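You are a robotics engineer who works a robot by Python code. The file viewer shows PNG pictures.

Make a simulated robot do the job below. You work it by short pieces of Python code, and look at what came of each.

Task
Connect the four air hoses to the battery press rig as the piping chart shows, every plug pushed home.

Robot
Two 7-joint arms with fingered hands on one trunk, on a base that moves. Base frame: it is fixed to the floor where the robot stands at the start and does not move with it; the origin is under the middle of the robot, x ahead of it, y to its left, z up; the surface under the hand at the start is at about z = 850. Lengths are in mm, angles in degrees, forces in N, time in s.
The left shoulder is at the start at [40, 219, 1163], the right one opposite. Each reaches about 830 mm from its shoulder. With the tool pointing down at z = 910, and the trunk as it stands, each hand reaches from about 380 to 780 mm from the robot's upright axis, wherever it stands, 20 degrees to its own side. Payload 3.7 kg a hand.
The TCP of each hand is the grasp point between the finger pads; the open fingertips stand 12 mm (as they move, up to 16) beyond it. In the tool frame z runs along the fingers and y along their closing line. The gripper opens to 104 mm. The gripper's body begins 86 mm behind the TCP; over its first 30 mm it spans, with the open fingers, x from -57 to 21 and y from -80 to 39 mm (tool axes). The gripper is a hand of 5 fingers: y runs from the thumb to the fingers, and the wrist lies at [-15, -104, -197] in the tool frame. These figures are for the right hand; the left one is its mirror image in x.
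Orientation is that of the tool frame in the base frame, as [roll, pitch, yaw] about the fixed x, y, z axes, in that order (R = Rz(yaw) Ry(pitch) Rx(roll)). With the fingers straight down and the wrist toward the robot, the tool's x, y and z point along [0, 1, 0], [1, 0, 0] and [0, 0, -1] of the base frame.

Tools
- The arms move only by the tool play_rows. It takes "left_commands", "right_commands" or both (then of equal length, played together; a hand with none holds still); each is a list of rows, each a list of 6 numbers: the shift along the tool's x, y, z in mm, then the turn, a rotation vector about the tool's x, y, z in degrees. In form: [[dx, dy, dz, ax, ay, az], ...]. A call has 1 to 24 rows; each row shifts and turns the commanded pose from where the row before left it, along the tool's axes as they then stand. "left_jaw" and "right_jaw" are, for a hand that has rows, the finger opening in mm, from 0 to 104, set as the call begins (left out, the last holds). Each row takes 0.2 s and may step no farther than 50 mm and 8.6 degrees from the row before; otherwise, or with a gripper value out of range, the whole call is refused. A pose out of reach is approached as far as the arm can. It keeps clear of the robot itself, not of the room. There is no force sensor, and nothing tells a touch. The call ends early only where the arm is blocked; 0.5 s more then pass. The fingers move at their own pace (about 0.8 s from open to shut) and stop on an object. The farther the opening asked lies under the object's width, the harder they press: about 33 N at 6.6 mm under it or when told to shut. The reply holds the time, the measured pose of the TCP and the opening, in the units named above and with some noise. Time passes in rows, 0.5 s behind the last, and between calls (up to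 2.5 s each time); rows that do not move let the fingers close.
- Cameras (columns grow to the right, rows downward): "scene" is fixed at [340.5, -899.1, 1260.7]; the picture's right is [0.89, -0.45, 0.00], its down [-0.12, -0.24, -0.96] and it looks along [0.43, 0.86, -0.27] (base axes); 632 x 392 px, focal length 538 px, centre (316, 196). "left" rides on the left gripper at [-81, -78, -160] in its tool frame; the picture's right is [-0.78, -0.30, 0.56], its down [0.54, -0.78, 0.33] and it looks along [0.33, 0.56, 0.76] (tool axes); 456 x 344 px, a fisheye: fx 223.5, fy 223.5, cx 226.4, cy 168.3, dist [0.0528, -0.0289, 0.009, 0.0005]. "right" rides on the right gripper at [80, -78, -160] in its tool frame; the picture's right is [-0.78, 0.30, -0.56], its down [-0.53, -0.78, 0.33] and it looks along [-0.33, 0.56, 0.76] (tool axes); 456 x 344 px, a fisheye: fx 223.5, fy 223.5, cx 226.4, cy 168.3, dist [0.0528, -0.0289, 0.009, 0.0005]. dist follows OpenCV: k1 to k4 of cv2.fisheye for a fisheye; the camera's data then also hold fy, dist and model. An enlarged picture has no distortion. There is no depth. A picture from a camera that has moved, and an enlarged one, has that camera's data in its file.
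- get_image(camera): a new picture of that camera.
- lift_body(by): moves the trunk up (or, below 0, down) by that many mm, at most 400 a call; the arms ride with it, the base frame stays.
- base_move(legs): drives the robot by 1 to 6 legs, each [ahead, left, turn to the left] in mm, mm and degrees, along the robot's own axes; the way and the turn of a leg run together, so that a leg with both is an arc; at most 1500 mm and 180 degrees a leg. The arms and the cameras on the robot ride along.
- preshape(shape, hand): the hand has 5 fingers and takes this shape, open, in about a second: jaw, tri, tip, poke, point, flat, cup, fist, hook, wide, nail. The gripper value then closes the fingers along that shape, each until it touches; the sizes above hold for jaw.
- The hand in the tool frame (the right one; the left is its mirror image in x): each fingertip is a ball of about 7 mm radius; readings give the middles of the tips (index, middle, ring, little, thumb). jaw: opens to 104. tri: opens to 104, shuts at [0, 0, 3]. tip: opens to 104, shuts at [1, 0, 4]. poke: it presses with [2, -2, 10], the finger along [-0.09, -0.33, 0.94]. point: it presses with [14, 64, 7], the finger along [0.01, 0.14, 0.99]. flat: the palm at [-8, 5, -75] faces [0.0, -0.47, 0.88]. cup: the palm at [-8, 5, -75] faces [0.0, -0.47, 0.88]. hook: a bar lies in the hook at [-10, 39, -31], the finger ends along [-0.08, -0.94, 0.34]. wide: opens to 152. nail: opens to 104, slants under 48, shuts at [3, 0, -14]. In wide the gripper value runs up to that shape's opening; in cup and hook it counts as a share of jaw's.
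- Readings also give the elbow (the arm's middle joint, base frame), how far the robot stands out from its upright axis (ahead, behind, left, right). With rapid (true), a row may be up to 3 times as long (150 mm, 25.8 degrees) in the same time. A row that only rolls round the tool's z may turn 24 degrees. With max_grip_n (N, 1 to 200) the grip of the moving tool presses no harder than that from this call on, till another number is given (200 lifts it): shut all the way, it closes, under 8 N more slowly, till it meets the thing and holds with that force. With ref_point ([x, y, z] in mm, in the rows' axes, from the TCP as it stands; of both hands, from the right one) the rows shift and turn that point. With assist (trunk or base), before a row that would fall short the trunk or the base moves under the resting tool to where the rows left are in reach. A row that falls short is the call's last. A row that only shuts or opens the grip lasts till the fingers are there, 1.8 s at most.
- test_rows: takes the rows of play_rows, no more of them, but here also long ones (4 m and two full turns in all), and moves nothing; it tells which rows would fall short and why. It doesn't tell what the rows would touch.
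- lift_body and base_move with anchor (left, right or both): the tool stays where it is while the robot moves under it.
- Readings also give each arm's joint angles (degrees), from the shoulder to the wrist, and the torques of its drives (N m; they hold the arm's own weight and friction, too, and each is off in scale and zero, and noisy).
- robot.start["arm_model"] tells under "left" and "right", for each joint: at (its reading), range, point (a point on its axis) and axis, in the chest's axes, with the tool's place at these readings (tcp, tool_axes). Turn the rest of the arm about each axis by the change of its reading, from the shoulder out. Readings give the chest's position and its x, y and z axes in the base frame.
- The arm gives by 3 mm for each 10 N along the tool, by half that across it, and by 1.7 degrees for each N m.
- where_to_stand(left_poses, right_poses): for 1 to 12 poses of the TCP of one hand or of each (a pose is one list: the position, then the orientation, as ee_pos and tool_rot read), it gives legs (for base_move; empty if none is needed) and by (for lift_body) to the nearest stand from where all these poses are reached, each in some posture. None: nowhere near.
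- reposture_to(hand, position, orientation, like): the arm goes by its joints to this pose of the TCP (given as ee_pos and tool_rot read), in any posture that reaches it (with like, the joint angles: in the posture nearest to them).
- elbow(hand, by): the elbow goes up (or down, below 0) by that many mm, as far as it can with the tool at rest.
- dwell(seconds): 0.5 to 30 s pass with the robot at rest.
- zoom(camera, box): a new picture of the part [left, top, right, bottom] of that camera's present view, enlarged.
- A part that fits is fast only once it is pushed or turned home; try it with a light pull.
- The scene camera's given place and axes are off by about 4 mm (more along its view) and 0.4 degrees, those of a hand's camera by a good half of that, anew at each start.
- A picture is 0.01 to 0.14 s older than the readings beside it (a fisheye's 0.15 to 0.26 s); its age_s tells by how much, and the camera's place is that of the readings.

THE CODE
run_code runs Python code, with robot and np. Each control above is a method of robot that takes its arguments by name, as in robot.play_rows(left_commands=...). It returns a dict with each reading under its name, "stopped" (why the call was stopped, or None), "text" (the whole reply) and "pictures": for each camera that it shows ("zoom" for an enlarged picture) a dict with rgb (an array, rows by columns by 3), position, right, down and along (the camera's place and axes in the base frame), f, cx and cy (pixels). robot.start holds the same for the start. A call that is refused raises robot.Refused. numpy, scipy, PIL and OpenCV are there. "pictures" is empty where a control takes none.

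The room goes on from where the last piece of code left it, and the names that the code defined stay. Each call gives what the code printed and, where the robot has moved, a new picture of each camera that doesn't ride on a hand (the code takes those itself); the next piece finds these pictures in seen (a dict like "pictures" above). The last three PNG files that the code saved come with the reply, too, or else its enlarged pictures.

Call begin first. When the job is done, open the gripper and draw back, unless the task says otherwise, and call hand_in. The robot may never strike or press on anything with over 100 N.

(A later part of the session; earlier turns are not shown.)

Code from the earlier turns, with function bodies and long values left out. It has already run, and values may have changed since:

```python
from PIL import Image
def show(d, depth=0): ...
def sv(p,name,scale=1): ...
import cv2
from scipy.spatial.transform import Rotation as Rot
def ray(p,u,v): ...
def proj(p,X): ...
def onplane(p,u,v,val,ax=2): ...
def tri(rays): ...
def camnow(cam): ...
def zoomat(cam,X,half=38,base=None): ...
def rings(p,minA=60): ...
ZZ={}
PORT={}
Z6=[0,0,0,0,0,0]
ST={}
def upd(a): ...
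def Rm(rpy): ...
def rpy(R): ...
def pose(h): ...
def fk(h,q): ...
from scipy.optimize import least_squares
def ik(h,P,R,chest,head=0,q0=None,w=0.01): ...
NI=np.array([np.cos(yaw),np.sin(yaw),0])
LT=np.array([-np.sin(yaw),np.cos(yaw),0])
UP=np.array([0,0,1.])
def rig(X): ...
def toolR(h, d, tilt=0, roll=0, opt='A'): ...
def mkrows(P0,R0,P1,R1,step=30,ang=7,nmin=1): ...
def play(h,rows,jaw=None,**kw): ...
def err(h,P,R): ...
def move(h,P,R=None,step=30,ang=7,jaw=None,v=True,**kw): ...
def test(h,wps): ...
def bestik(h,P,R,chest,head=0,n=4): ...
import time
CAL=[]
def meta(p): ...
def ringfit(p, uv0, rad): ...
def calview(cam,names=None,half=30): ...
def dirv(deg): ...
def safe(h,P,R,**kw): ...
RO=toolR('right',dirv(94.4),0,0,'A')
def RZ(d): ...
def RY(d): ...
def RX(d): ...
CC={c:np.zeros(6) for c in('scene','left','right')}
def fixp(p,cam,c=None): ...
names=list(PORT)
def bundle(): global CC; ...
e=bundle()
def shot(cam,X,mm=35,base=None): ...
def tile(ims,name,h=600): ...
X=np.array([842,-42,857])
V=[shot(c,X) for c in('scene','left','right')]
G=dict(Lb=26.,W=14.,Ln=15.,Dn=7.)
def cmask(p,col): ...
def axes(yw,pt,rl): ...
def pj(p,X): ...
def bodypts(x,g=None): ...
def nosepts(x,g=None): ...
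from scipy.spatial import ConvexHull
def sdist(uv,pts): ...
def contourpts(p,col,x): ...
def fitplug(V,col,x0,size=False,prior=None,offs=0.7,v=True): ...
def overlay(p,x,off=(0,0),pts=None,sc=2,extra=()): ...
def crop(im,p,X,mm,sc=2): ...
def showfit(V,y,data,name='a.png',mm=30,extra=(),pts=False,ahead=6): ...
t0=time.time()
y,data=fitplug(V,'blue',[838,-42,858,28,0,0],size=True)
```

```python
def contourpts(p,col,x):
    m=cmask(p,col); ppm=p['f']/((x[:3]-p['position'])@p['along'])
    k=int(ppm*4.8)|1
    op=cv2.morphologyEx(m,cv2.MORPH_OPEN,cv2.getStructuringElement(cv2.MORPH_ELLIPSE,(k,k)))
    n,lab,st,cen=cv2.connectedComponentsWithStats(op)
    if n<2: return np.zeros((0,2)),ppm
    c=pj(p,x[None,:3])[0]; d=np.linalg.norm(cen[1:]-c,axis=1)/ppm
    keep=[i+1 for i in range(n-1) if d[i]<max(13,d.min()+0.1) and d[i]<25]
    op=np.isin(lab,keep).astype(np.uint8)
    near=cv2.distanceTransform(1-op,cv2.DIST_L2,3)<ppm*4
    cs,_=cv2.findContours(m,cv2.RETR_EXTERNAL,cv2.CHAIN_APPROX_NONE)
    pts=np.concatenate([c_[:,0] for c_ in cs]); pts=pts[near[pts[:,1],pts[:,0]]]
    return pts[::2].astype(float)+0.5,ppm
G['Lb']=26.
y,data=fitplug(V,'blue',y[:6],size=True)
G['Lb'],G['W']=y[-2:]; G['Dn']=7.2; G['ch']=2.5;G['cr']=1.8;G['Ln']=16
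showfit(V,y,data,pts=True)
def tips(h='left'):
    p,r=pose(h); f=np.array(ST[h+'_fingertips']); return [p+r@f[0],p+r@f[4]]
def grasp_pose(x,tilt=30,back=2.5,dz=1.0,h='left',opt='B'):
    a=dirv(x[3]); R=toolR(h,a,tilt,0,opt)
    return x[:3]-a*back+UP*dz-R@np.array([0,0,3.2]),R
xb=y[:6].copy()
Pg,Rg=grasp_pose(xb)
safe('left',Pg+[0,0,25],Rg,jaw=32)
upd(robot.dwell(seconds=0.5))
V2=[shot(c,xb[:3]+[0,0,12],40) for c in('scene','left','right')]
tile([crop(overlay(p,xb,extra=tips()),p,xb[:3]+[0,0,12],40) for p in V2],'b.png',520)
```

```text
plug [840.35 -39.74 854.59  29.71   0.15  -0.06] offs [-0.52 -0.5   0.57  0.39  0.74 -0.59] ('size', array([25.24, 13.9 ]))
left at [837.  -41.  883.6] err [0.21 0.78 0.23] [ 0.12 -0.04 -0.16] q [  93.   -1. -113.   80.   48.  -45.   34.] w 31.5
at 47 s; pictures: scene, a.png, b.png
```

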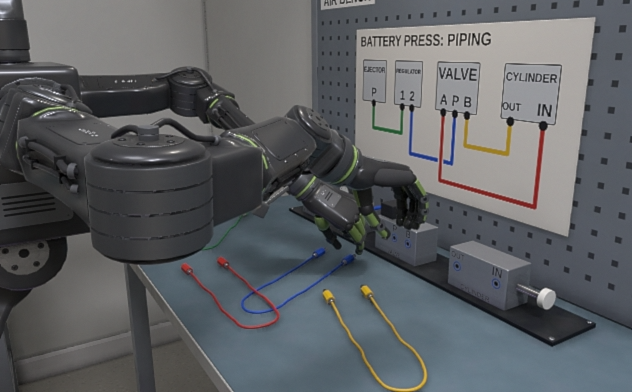

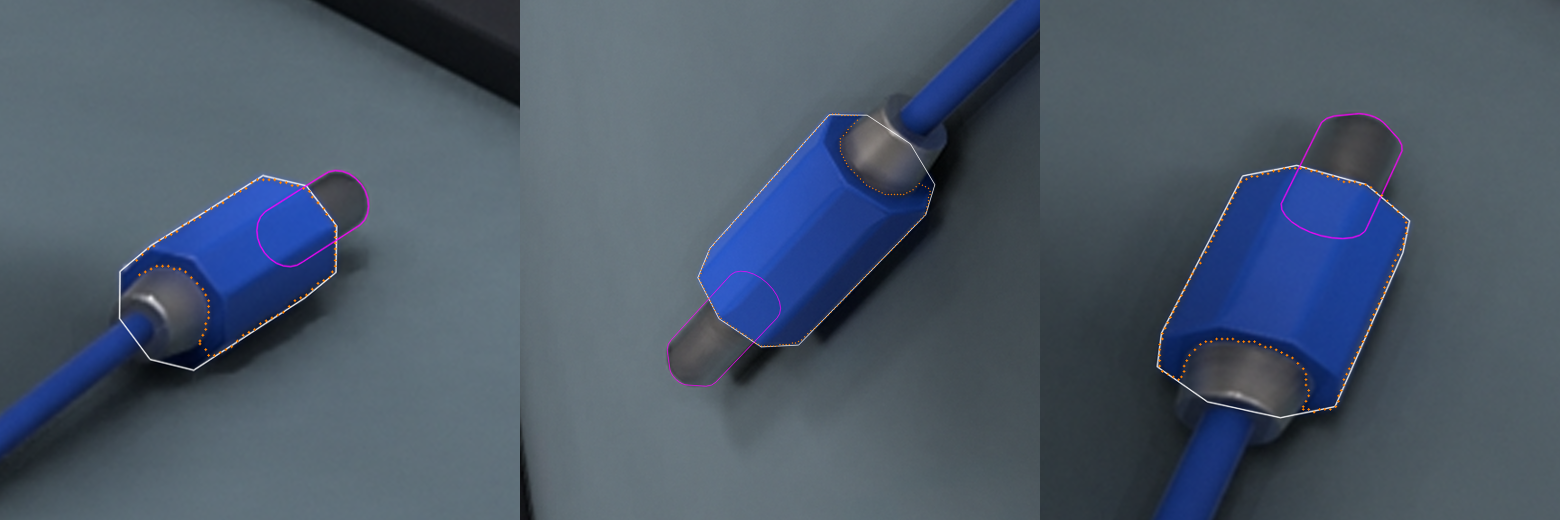

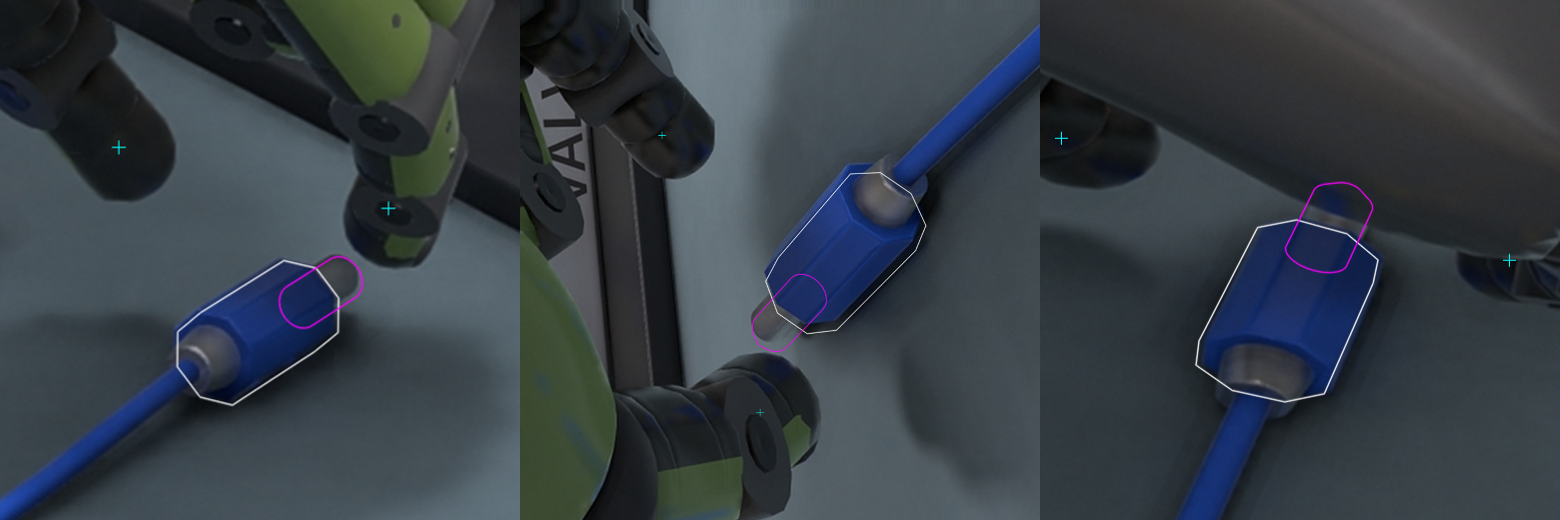

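```python
G['Lb'],G['W']=25.4,14.0
def fine(h,P,R,n=2,tol=0.6,step=8):
    for i in range(n):
        move(h,P,R,step=step,v=False)
        e,er=err(h,P,R)
        if np.linalg.norm(e)<tol: break
    print(h,'at',pose(h)[0],'err',e,er,'w',ST[h+'_grip_width'])
move('left',Pg+[0,0,10],Rg,step=8,jaw=26)
fine('left',Pg,Rg)
print(tips(),ST['left_joint torques'])
V2=[shot(c,xb[:3],40) for c in('scene','left')]
i1=[crop(overlay(p,xb,extra=tips()),p,xb[:3],30) for p in V2]
play('left',[Z6]*3,jaw=0,max_grip_n=30)
print(ST['left_grip_width'],ST['left_fingertips'],pose('left')[0],tips())
V2=[shot(c,xb[:3],40) for c in('scene','left')]
tile(i1+[crop(overlay(p,xb,extra=tips()),p,xb[:3],30) for p in V2],'b.png',400)
```

```text
left at [837.4 -40.4 867.6] err [ 0.61  1.38 -0.77] [ 0.1  -0.17  0.39] q [  89.   -1. -111.   79.   44.  -46.   33.] w 23.2
left at [836.2 -42.9 860.7] err [-0.59 -1.12  2.33] [ 0.05 -0.43 -0.31] w 22.5
[array([847.46, -58.95, 856.68]), array([828.88, -24.88, 859.19])] [13.55, 0.75, 2.85, -1.79, -0.01, -0.33, 0.07]
7.4 [[-0.9, 11.9, 4.6], [7.2, -3.9, -49.0], [24.9, -6.3, -57.0], [36.1, -8.6, -64.4], [-0.4, -10.9, 1.9]] [838.8 -43.7 862.8] [array([846.01, -53.34, 858.48]), array([834.  , -33.92, 860.86])]
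at 51 s; pictures: scene, b.png
```

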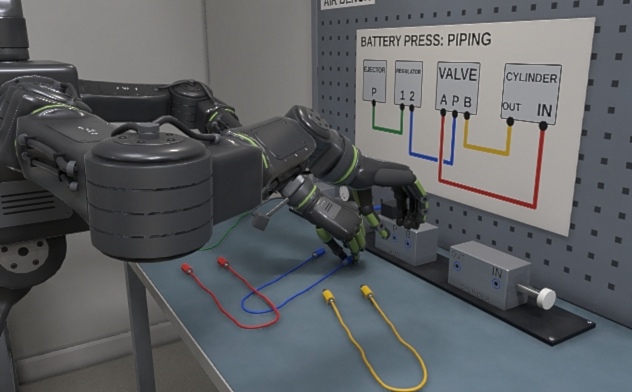

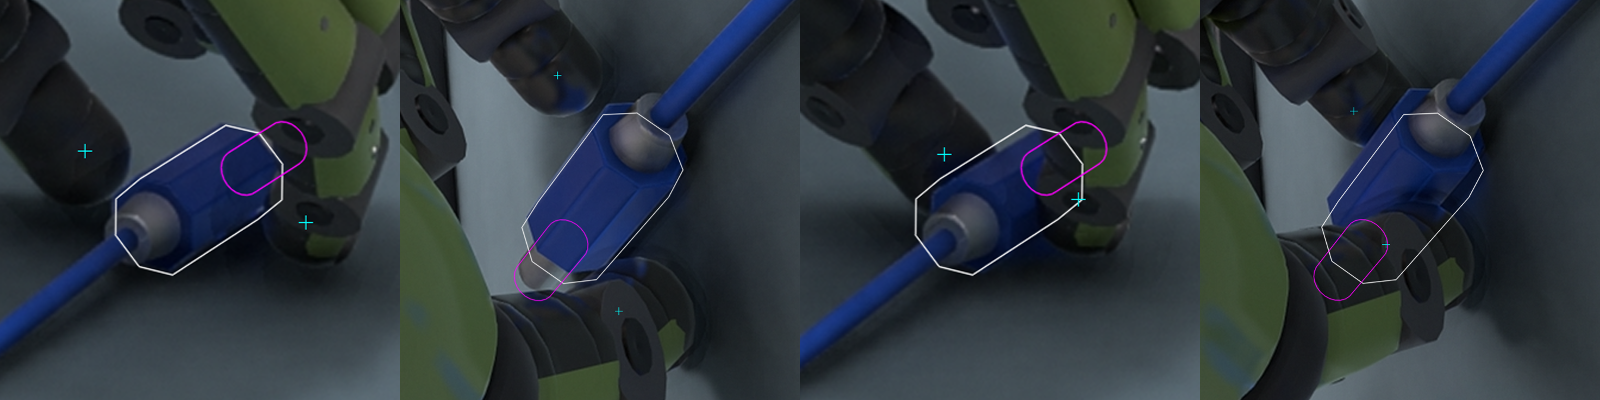

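```python
p,r=pose('left')
move('left',p+[0,0,22],r,step=4)
print(ST['left_fingertips'],tips())
c=np.mean(tips(),0)
V2=[shot(k,c,30) for k in('scene','left','right')]
tile([crop(overlay(q,xb,extra=tips()),q,c,30) for q in V2],'b.png',520)
```

```text
left at [835.9 -40.5 882. ] err [-2.9  3.2 -2.8] [0.3  0.52 0.  ] q [  90.   -0. -110.   80.   45.  -47.   31.] w 4.1
[[-4.7, 8.9, 3.8], [8.3, -1.9, -59.0], [24.6, -4.4, -66.3], [36.7, -6.5, -71.0], [8.2, -6.6, 0.7]] [array([838.39, -49.31, 876.36]), array([839.15, -31.1 , 885.51])]
at 53 s; pictures: scene, b.png
```

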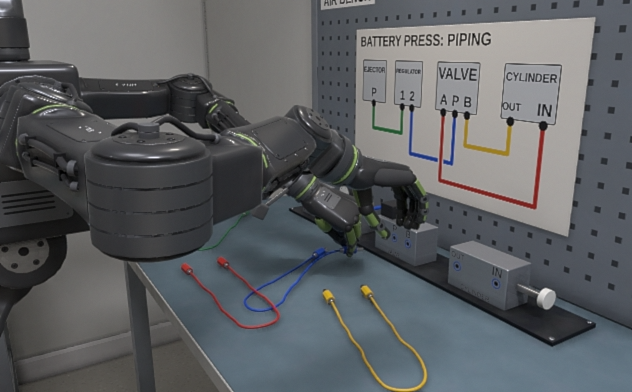

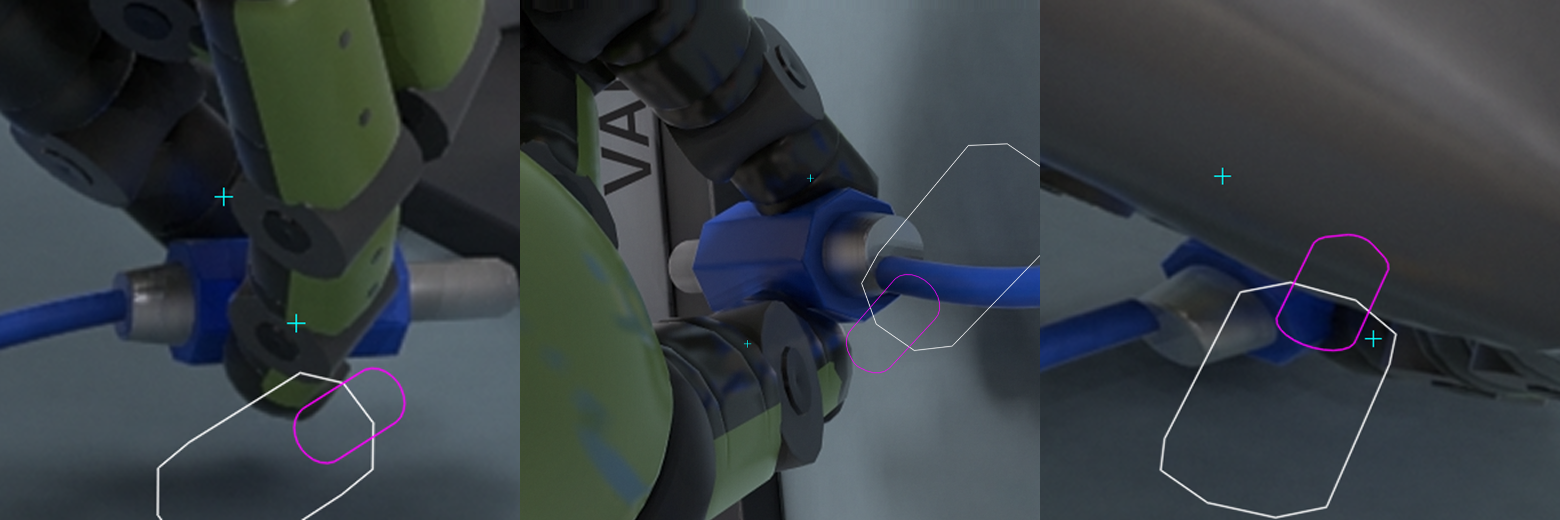

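```python
p,r=pose('left')
move('left',p+[0,0,-10],r,step=4)
play('left',[Z6]*5,jaw=0,max_grip_n=8)
print(ST['left_grip_width'],ST['left_fingertips'],tips())
c=np.mean(tips(),0)
V2=[shot(k,c,30) for k in('scene','left')]
tile([crop(overlay(q,xb,extra=tips()),q,c,30) for q in V2],'b.png',520)
```

```text
left at [836.8 -40.6 870.3] err [ 0.9 -0.1 -1.7] [ 0.03  0.13 -0.05] q [  90.   -1. -112.   79.   44.  -46.   33.] w 4.1
3.8 [[-1.1, 9.8, 4.8], [7.9, -2.5, -55.3], [24.7, -5.2, -63.2], [36.1, -7.3, -68.0], [4.1, -11.5, 2.5]] [array([841.28, -49.62, 865.4 ]), array([833.74, -29.42, 869.99])]
at 56 s; pictures: scene, b.png
```

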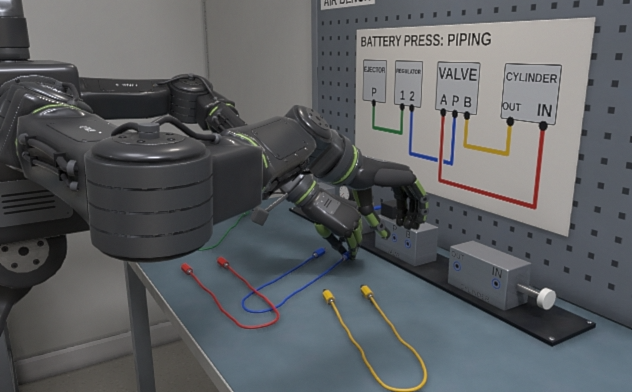

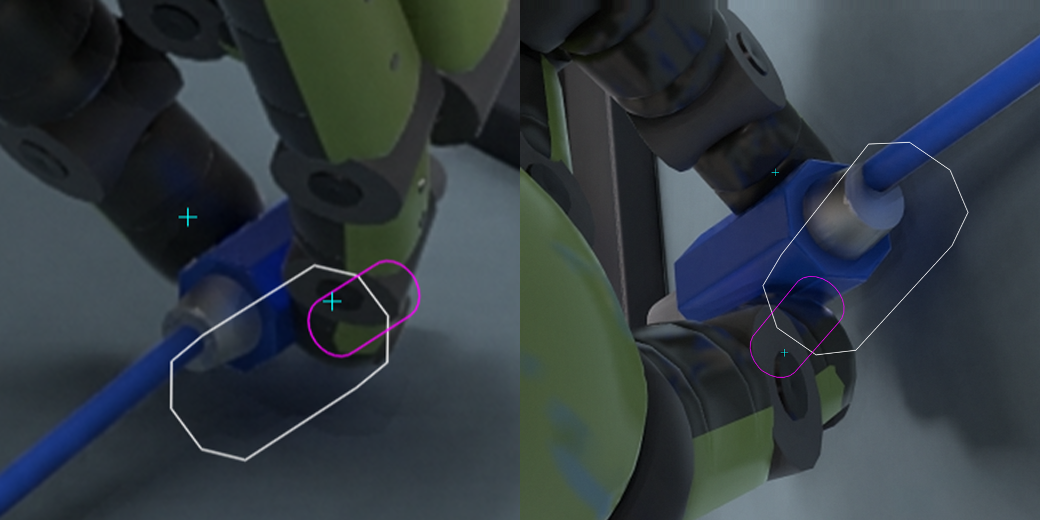

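```python
p,r=pose('left')
move('left',[p[0],p[1],861.5],r,step=4)
play('left',[Z6]*3,jaw=28)
move('left',[p[0]-20,p[1],930],r,step=15)
upd(robot.preshape(shape='tri',hand='left'))
move('left',[800,-20,940],toolR('left',NI,10,0,'B'),jaw=12,max_grip_n=15)
upd(robot.dwell(seconds=0.5))
p,r=pose('left'); print(ST['left_fingertips'])
qa=shot('scene',p+[0,0,40],70); qb=shot('right',p+[0,0,40],70)
sv(qa,'a.png',1.5); sv(qb,'b.png',2)
pa=ZZ['reg','scene'];pb=ZZ['reg','left'];pc=ZZ['val','scene'];pd=ZZ['val','left']
Image.fromarray(np.vstack([np.hstack([np.pad(pa['rgb'],((0,64),(0,0),(0,0))),pb['rgb']]),np.hstack([np.pad(pc['rgb'],((0,64),(0,0),(0,0))),pd['rgb']])])).save('c.png')
```

```text
left at [837.6 -40.1 863.3] err [2.4 1.7 1.8] [ 0.1  -0.17  0.1 ] q [  89.   -1. -112.   79.   43.  -45.   34.] w 4.8
left at [815.6 -42.2 930.5] err [ 0.4 -0.4  0.5] [ 0.12 -0.04  0.05] q [  96.    2. -107.   88.   49.  -52.   33.] w 25.8
left at [798.7 -19.7 939.9] err [-1.3  0.3 -0.1] [-0.11  0.09  0.18] q [ 90.  11. -96.  77. 101. -47. -31.] w 15.6
[[-8.2, 8.0, 1.9], [8.7, 8.6, 1.8], [25.6, -6.6, -56.9], [36.3, -8.5, -63.5], [-0.3, -6.4, 0.1]]
at 64 s; pictures: scene, a.png, b.png, c.png
```

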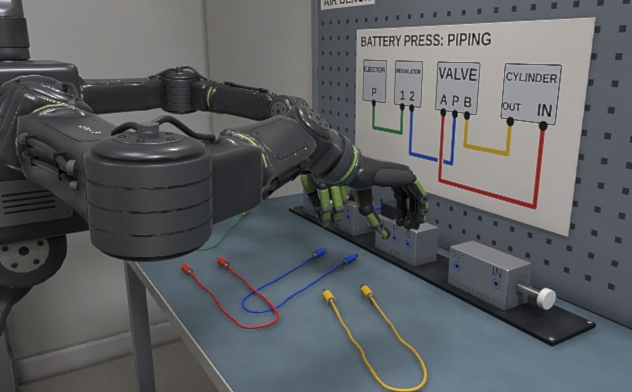

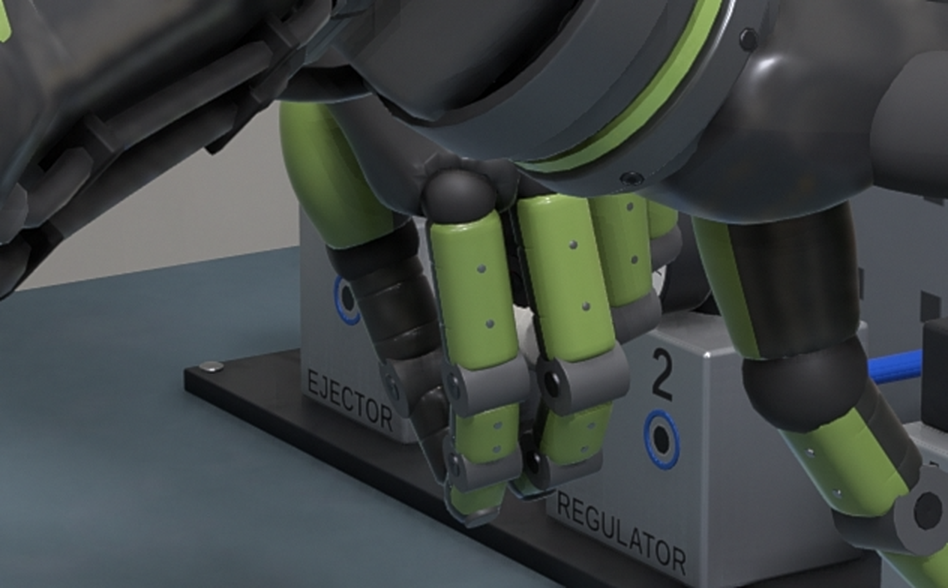

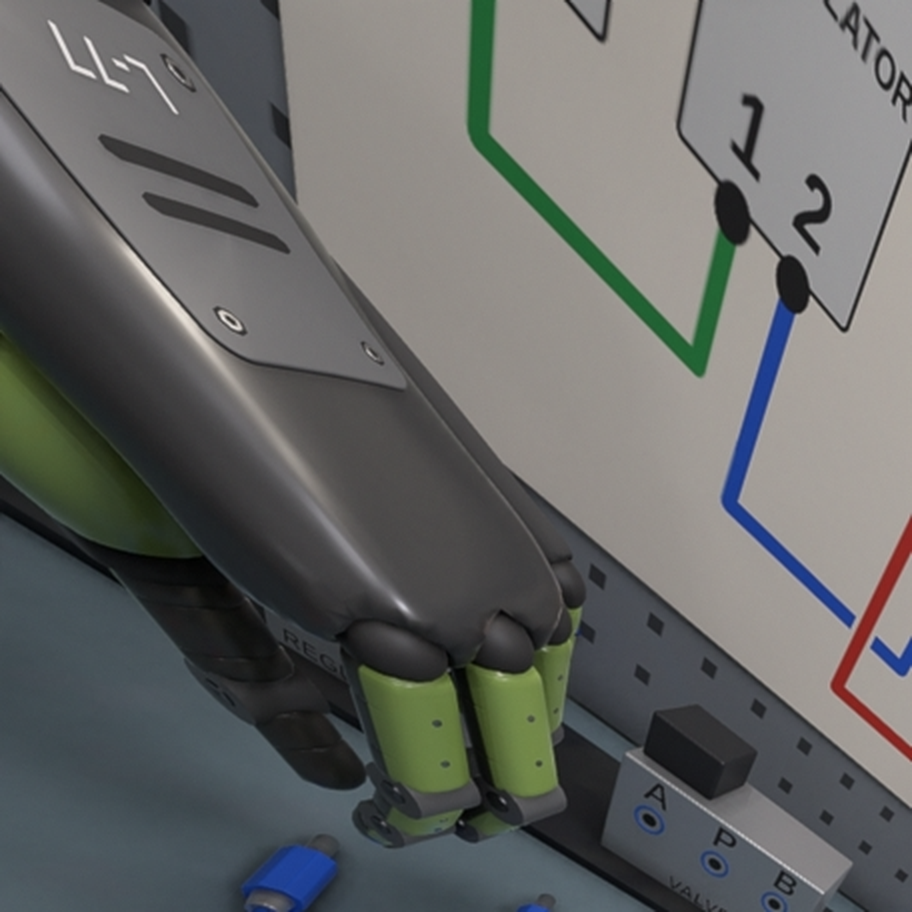

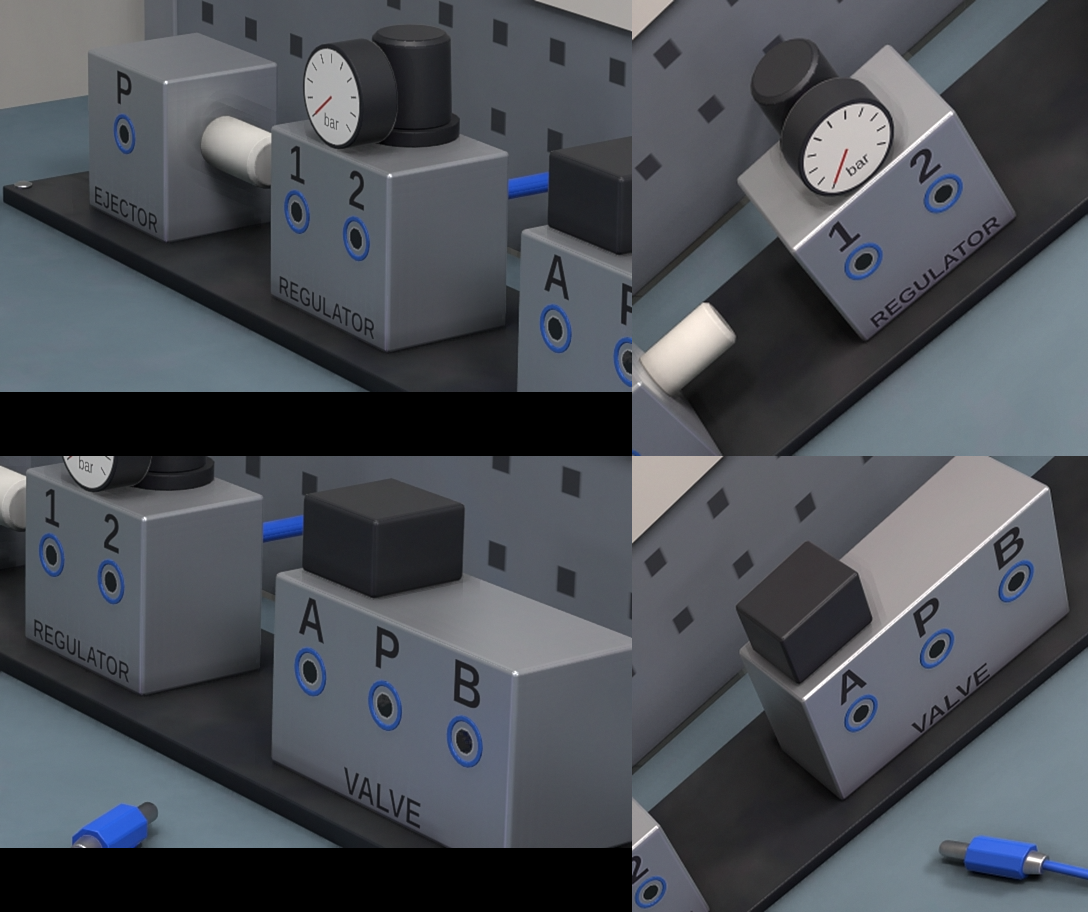

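```python
print(ST['left_grip_width'])
def rel(X,k): d=X-PORT[k]; return np.array([d@NI,d@LT,d[2]])
fa,fb,fc,fd=fixp(pa,'scene'),fixp(pb,'left'),fixp(pc,'scene'),fixp(pd,'left')
def T(a,ua,b,ub,k): X,e=tri([ray(a,*ua),ray(b,*ub)]); return rel(X,k),e
print('gauge ctr',T(fa,(332,96),fb,(848-632,146),'r2'))
print('reg corner',T(fa,(389,175),fb,(951-632,113),'r2'))
print('knob top',T(fa,(412,34),fb,(782-632,69),'r2'))
print('sol fr',T(fc,(379,520-456),fd,(857-632,585-456),'vA'),'sol fl',T(fc,(305,492-456),fd,(783-632,648-456),'vA'))
print('val corner',T(fc,(514,673-456),fd,(1048-632,487-456),'vA'))
safe('right',[800,-330,1100],RO)
play('left',[Z6]*3,jaw=14,max_grip_n=200)
print(ST['left_grip_width'],ST['left_fingertips'])
p,r=pose('left')
qa=shot('scene',p+[0,0,40],70)
def grid(q,p,r,yv,sc=2):
    im=cv2.resize(q['rgb'],None,fx=sc,fy=sc,interpolation=cv2.INTER_CUBIC)
    for x in range(-20,61,20):
        for z in range(0,-101,-20):
            u=pj(q,np.array([p+r@[x,yv,z]]))[0]*sc
            cv2.drawMarker(im,(int(u[0]),int(u[1])),(0,255,255),cv2.MARKER_CROSS,6,1); cv2.putText(im,f'{x},{z}',(int(u[0])+3,int(u[1])-3),0,0.35,(255,255,0),1)
    return im
Image.fromarray(grid(qa,p,r,20)).save('a.png')
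```

```text
13.6
gauge ctr (array([ 1.55, 19.01, 49.98]), [0.17, 0.17])
reg corner (array([  1.39, -18.41,  28.67]), [0.09, 0.09])
knob top (array([38.27, 20.22, 68.57]), [0.08, 0.08])
sol fr (array([  9.31, -19.69,  54.74]), [2.75, 2.75]) sol fl (array([ 8.02, 17.84, 55.93]), [2.05, 2.05])
val corner (array([   0.87, -100.6 ,   29.27]), [0.13, 0.13])
right at [ 799.5 -330.9 1100.7] err [-0.5 -0.9  0.7] [0.18 0.21 0.  ] q [  82.   75.  -55.  100. -102.   83. -158.] w 19.4
13.7 [[-8.7, 14.2, 3.4], [9.0, 13.8, 3.5], [24.4, -7.2, -54.6], [36.1, -8.3, -62.2], [0.0, -15.3, 2.8]]
at 66 s; pictures: scene, a.png
```

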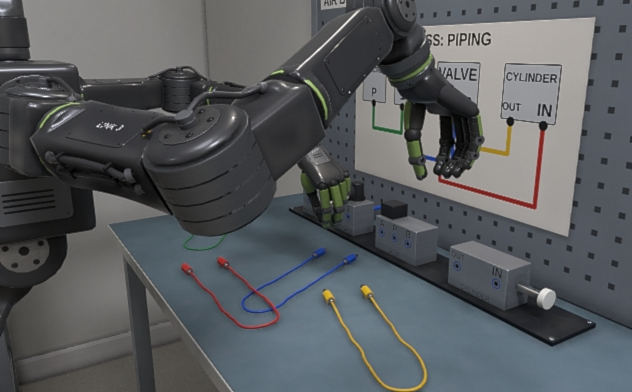

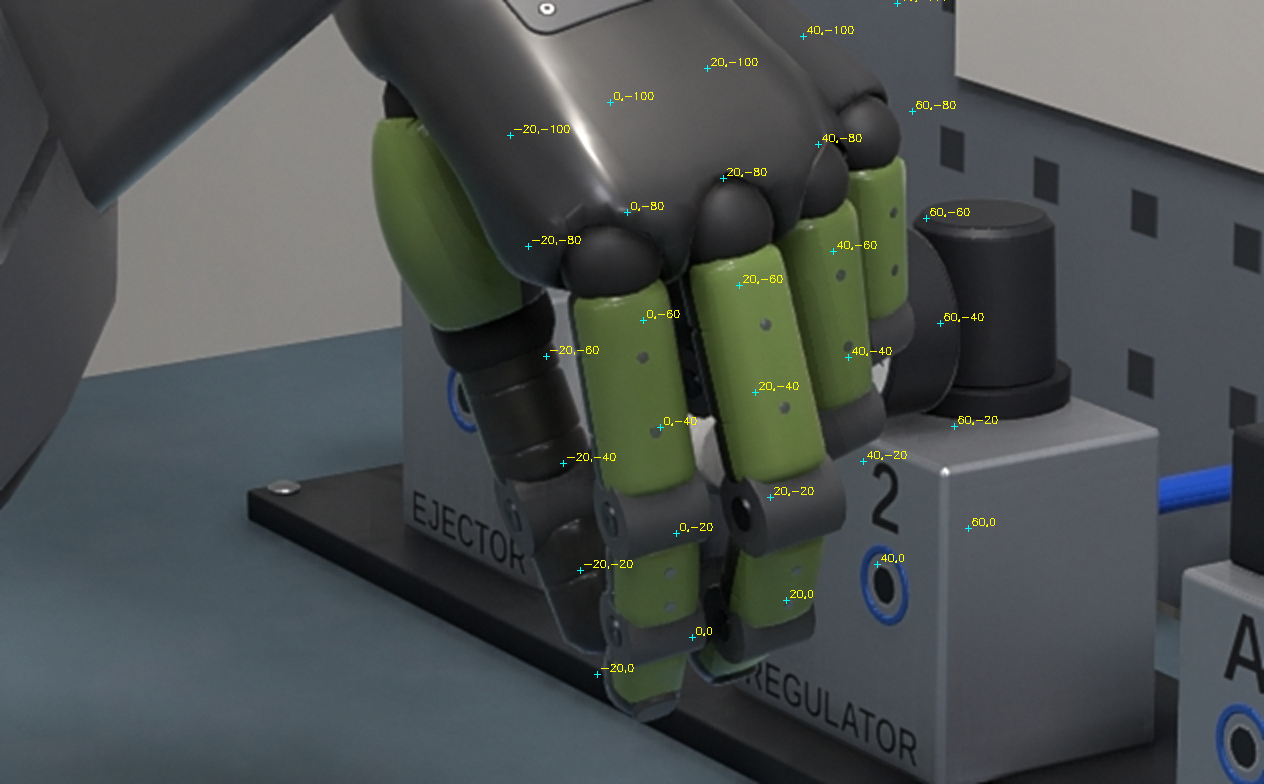

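```python
upd(robot.preshape(shape='tip',hand='left'))
safe('left',[815,-35,915],toolR('left',dirv(28),30,0,'B'),jaw=30)
upd(robot.dwell(seconds=0.5))
X=np.array([842,-42,855])
V=[shot(c,X) for c in('scene','left','right')]
y,data=fitplug(V,'blue',[840,-42,855,25,0,0]); showfit(V,y,data)
xb=y[:6].copy()
```

```text
left at [816.3 -34.7 916.3] err [1.3 0.3 1.3] [-0.03 -0.13 -0.45] q [  97.    2. -112.   88.   48.  -47.   35.] w 31.6
plug [844.42 -39.35 853.19  26.12  -0.07  46.08] offs [-0.82 -1.84  0.08 -0.89  1.58  0.35]
at 69 s; pictures: scene, a.png
```

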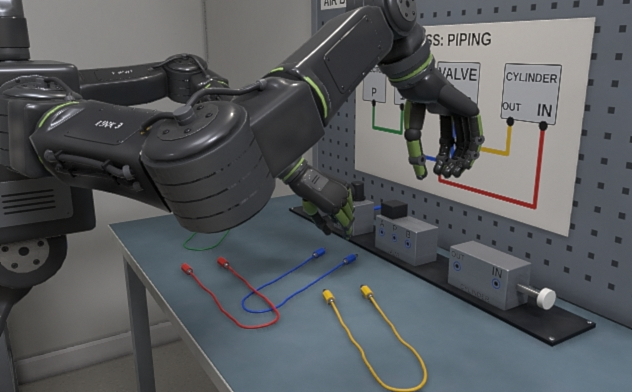

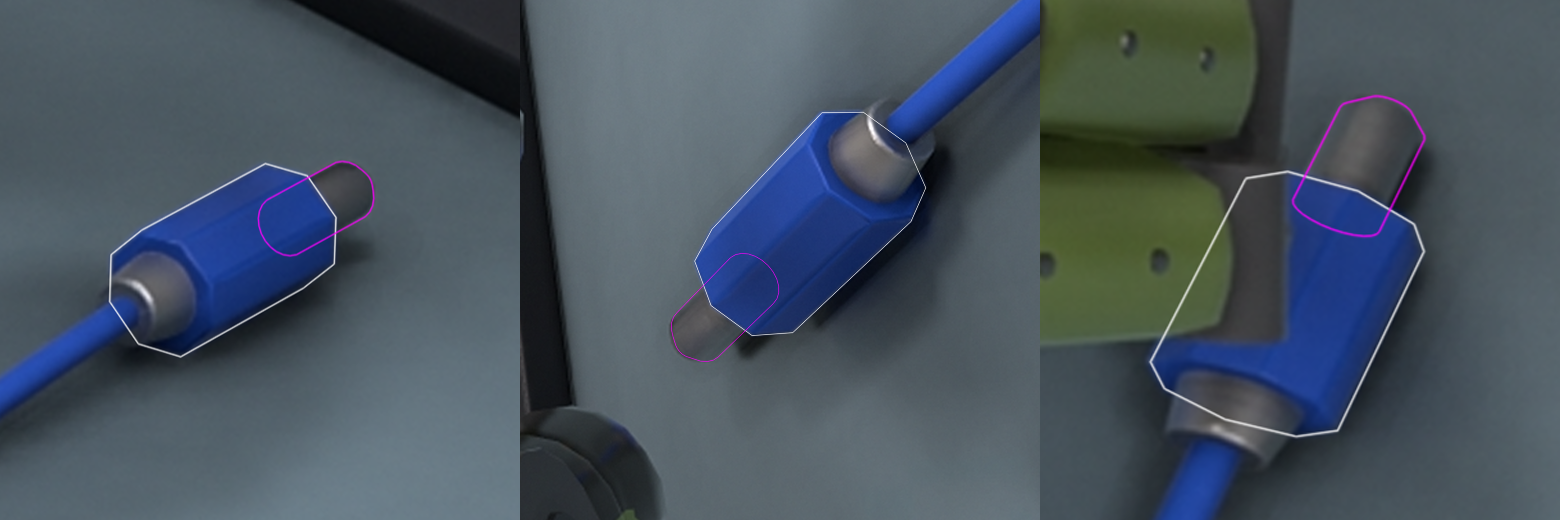

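```python
xb[2]=854.6
Pg,Rg=grasp_pose(xb); Pg[2]=861
move('left',Pg+[0,0,12],Rg,step=15,jaw=24)
move('left',Pg+[0,0,6],Rg,step=6)
move('left',Pg,Rg,step=4)
print(ST['left_fingertips'])
play('left',[Z6]*4,jaw=0,max_grip_n=8)
print(ST['left_grip_width'],ST['left_fingertips'],pose('left')[0])
p,r=pose('left')
move('left',p+[0,0,25],r,step=5)
upd(robot.dwell(seconds=0.5))
print(ST['left_grip_width'],ST['left_fingertips'])
c=np.mean(tips(),0)
V=[shot(k,c,30) for k in('scene','left','right')]
y,data=fitplug(V,'blue',np.r_[xb[:3]+[0,0,25],xb[3],0,0]); showfit(V,y,data,extra=tips())
```

```text
left at [841.3 -41.  871.3] err [ 0.56  0.15 -1.7 ] [0.27 0.24 0.38] q [  91.   -1. -114.   78.   47.  -41.   30.] w 21.7
left at [840.5 -41.2 866.8] err [-0.24 -0.05 -0.2 ] [-0.37  0.15 -0.17] q [  90.   -1. -114.   79.   46.  -41.   31.] w 21.5
left at [839.3 -41.  862.6] err [-1.44  0.15  1.6 ] [ 0.13 -0.27 -0.12] q [  90.   -1. -114.   78.   45.  -41.   31.] w 21.7
[[0.2, 18.8, 4.3], [9.2, -4.5, -46.9], [25.3, -6.8, -55.3], [36.5, -7.7, -62.0], [-1.5, -19.5, 2.7]]
6.7 [[-1.5, 10.8, 4.5], [7.8, -3.5, -52.4], [25.3, -7.5, -59.1], [36.0, -8.0, -65.6], [0.3, -12.8, 2.9]] [840.8 -42.1 861.6]
left at [839.1 -40.4 886.6] err [-1.7  1.7  0. ] [0.03 0.13 0.15] q [  92.   -0. -113.   80.   48.  -42.   29.] w 8.0
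8.0 [[-0.7, 9.5, 4.2], [8.2, -3.1, -55.1], [25.2, -4.8, -63.1], [37.3, -6.5, -67.9], [0.0, -11.9, 3.7]]
plug [842.22 -37.14 878.79  26.54   1.33   7.99] offs [-0.07 -0.45  0.31 -0.76  0.    0.  ]
at 77 s; pictures: scene, a.png
```

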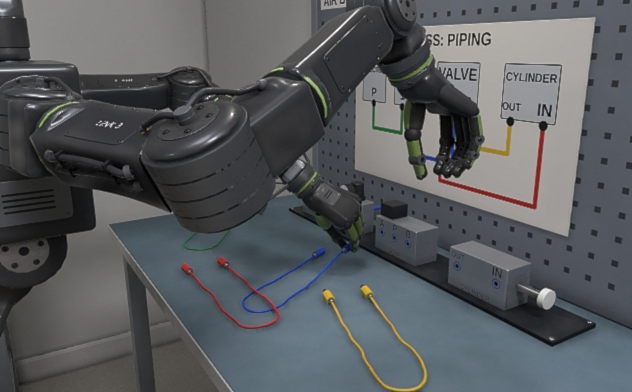

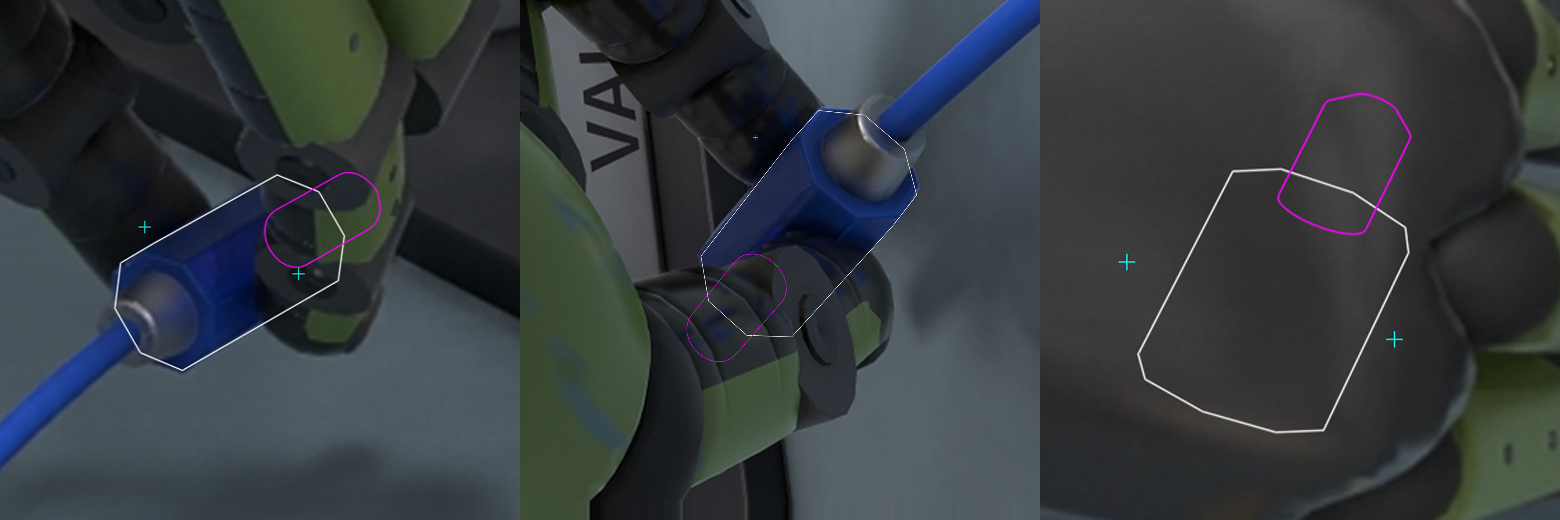

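```python
yaw=np.radians(4.5); NI=np.array([np.cos(yaw),np.sin(yaw),0]); LT=np.array([-np.sin(yaw),np.cos(yaw),0])
LN=G['Lb']/2+G['Ln']
def inhand(x,h='left'):
    p,r=pose(h); a=axes(*x[3:6])[0]
    return r.T@(x[:3]-p),r.T@a
def predict(ih,h='left',roll=0):
    p,r=pose(h); a=r@ih[1]
    return np.r_[p+r@ih[0],np.degrees(np.arctan2(a[1],a[0])),np.degrees(np.arcsin(a[2])),roll]
def align_R(ih,R0):
    a=R0@ih[1]; v=np.cross(a,NI); s=np.linalg.norm(v)
    return Rot.from_rotvec(v/s*np.arctan2(s,a@NI)).as_matrix()@R0
def port_pose(ih,k,gap,R):
    return PORT[k]-NI*(gap+LN)-R@ih[0]
IH=inhand(y[:6]); print(IH)
Rp=align_R(IH,toolR('left',NI,30,0,'B')); Pp=port_pose(IH,'vP',25,Rp)
p,r=pose('left')
safe('left',[p[0],p[1],Pp[2]+3],r,step=10)
safe('left',Pp,Rp,step=12,ang=4)
CAMT={'right':np.array([80,-78,-160.]),'left':np.array([-81,-78,-160.])}
def obs_pose(k,right=70,back=25,up=260,yw=-40,pt=0):
    R=RZ(yw)@RY(pt)@RO; C=PORT[k]-LT*right-NI*back+UP*up
    return C-R@CAMT['right'],R
Po,Ro=obs_pose('vP'); print(Po)
safe('right',Po,Ro,jaw=10)
upd(robot.dwell(seconds=0.5))
x0=predict(IH,roll=8)
V=[shot(k,x0[:3]+NI*25,45) for k in('scene','left','right')]
y,data=fitplug(V,'blue',x0); showfit(V,y,data,mm=45,ahead=25,extra=[PORT['vP']])
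```

```text
(array([-0.05, -1.6 ,  8.77]), array([ 0.88, -0.01,  0.48]))
left at [838.8 -41.1 907.4] err [-0.2 -0.6 -0.2] [ 0.04 -0.09 -0.  ] q [  96.    0. -113.   81.   52.  -42.   29.] w 8.0
left at [869.7 -76.9 905.9] err [ 1.27 -0.94  1.3 ] [-0.18  0.16  0.35] q [  90.   -2. -107.   64.   88.  -30.  -28.] w 7.8
[ 923.45 -252.06  996.89]
right at [ 920.1 -252.9  997. ] err [-3.35 -0.84  0.11] [0.26 0.19 0.1 ] q [  83.   46.  -72.   81. -132.   90. -111.] w 10.5
plug [865.72 -82.59 899.74 -65.25  30.68  41.3 ] offs [ 1.13 -1.9   2.22 -0.84  0.    0.  ]
at 86 s; pictures: scene, a.png
```

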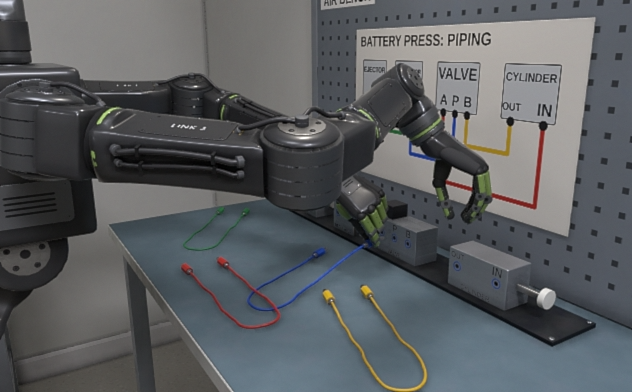

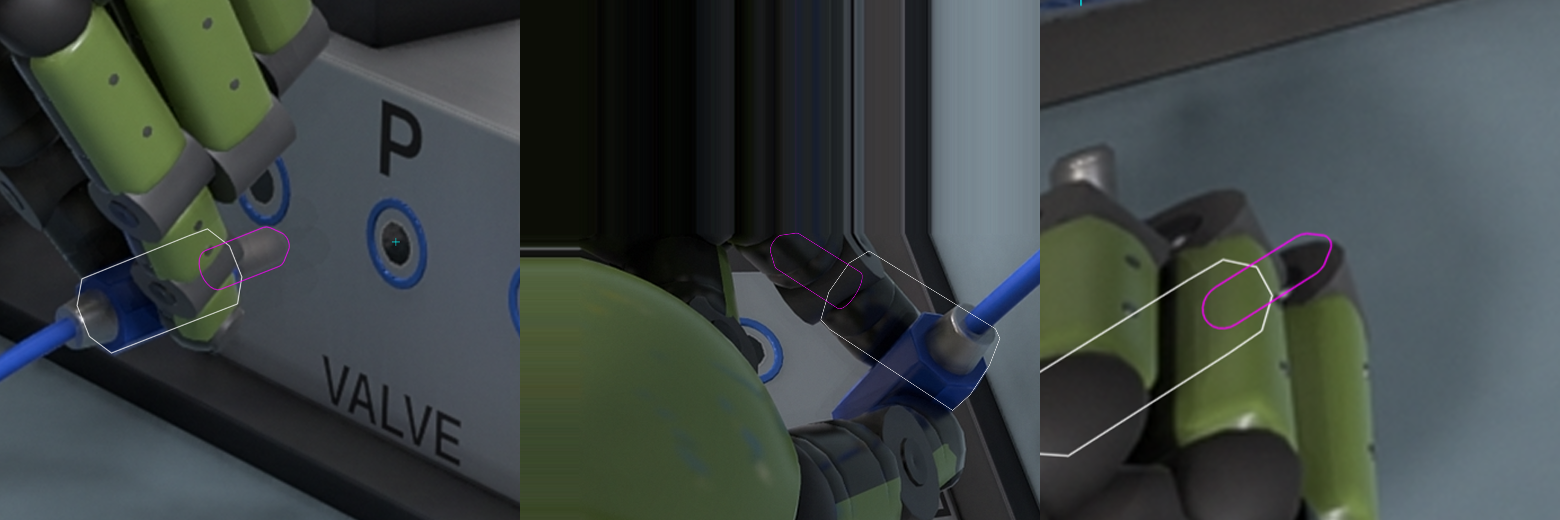

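```python
Po,Ro=obs_pose('vP',right=0,back=30,up=255,yw=-35)
safe('right',Po,Ro)
upd(robot.dwell(seconds=0.5))
x0=predict(IH,roll=8); print(x0,ST['left_fingertips'],ST['left_grip_width'])
def shot(cam,X,mm=35,base=None):
    b=base if base is not None else camnow(cam)
    bb=fixp(b,cam); dist=np.linalg.norm(np.array(X)-b['position'])
    half=max(mm/dist*b['f'],33 if cam=='scene' else 29)
    u,v=proj(bb,X); H,W=b['rgb'].shape[:2]; hx=half*(632/392 if cam=='scene' else 1); hy=half
    u=min(max(u,hx),W-hx); v=min(max(v,hy),H-hy)
    return fixp(robot.zoom(camera=cam,box=[float(u-hx),float(v-hy),float(u+hx),float(v+hy)])['pictures']['zoom'],cam)
V=[shot('scene',x0[:3]+NI*25,45),shot('left',x0[:3],30),shot('right',x0[:3]+NI*30,40)]
for q,n in zip(V,'abc'): Image.fromarray(overlay(q,x0,extra=[PORT['vP']],sc=2)).save(n+'.png')
```

```text
right at [ 922.6 -181.   991.3] err [ 0.06 -0.22 -0.59] [-0.05 -0.09 -0.3 ] q [  83.   39.  -73.   82. -133.   91. -107.] w 10.5
[874.46 -74.19 897.79   4.9    0.03   8.  ] [[-1.6, 9.5, 4.9], [8.0, -4.0, -54.1], [24.5, -5.2, -62.8], [37.7, -7.3, -68.2], [-0.6, -11.8, 3.3]] 6.0
at 88 s; pictures: scene, a.png, b.png, c.png
```

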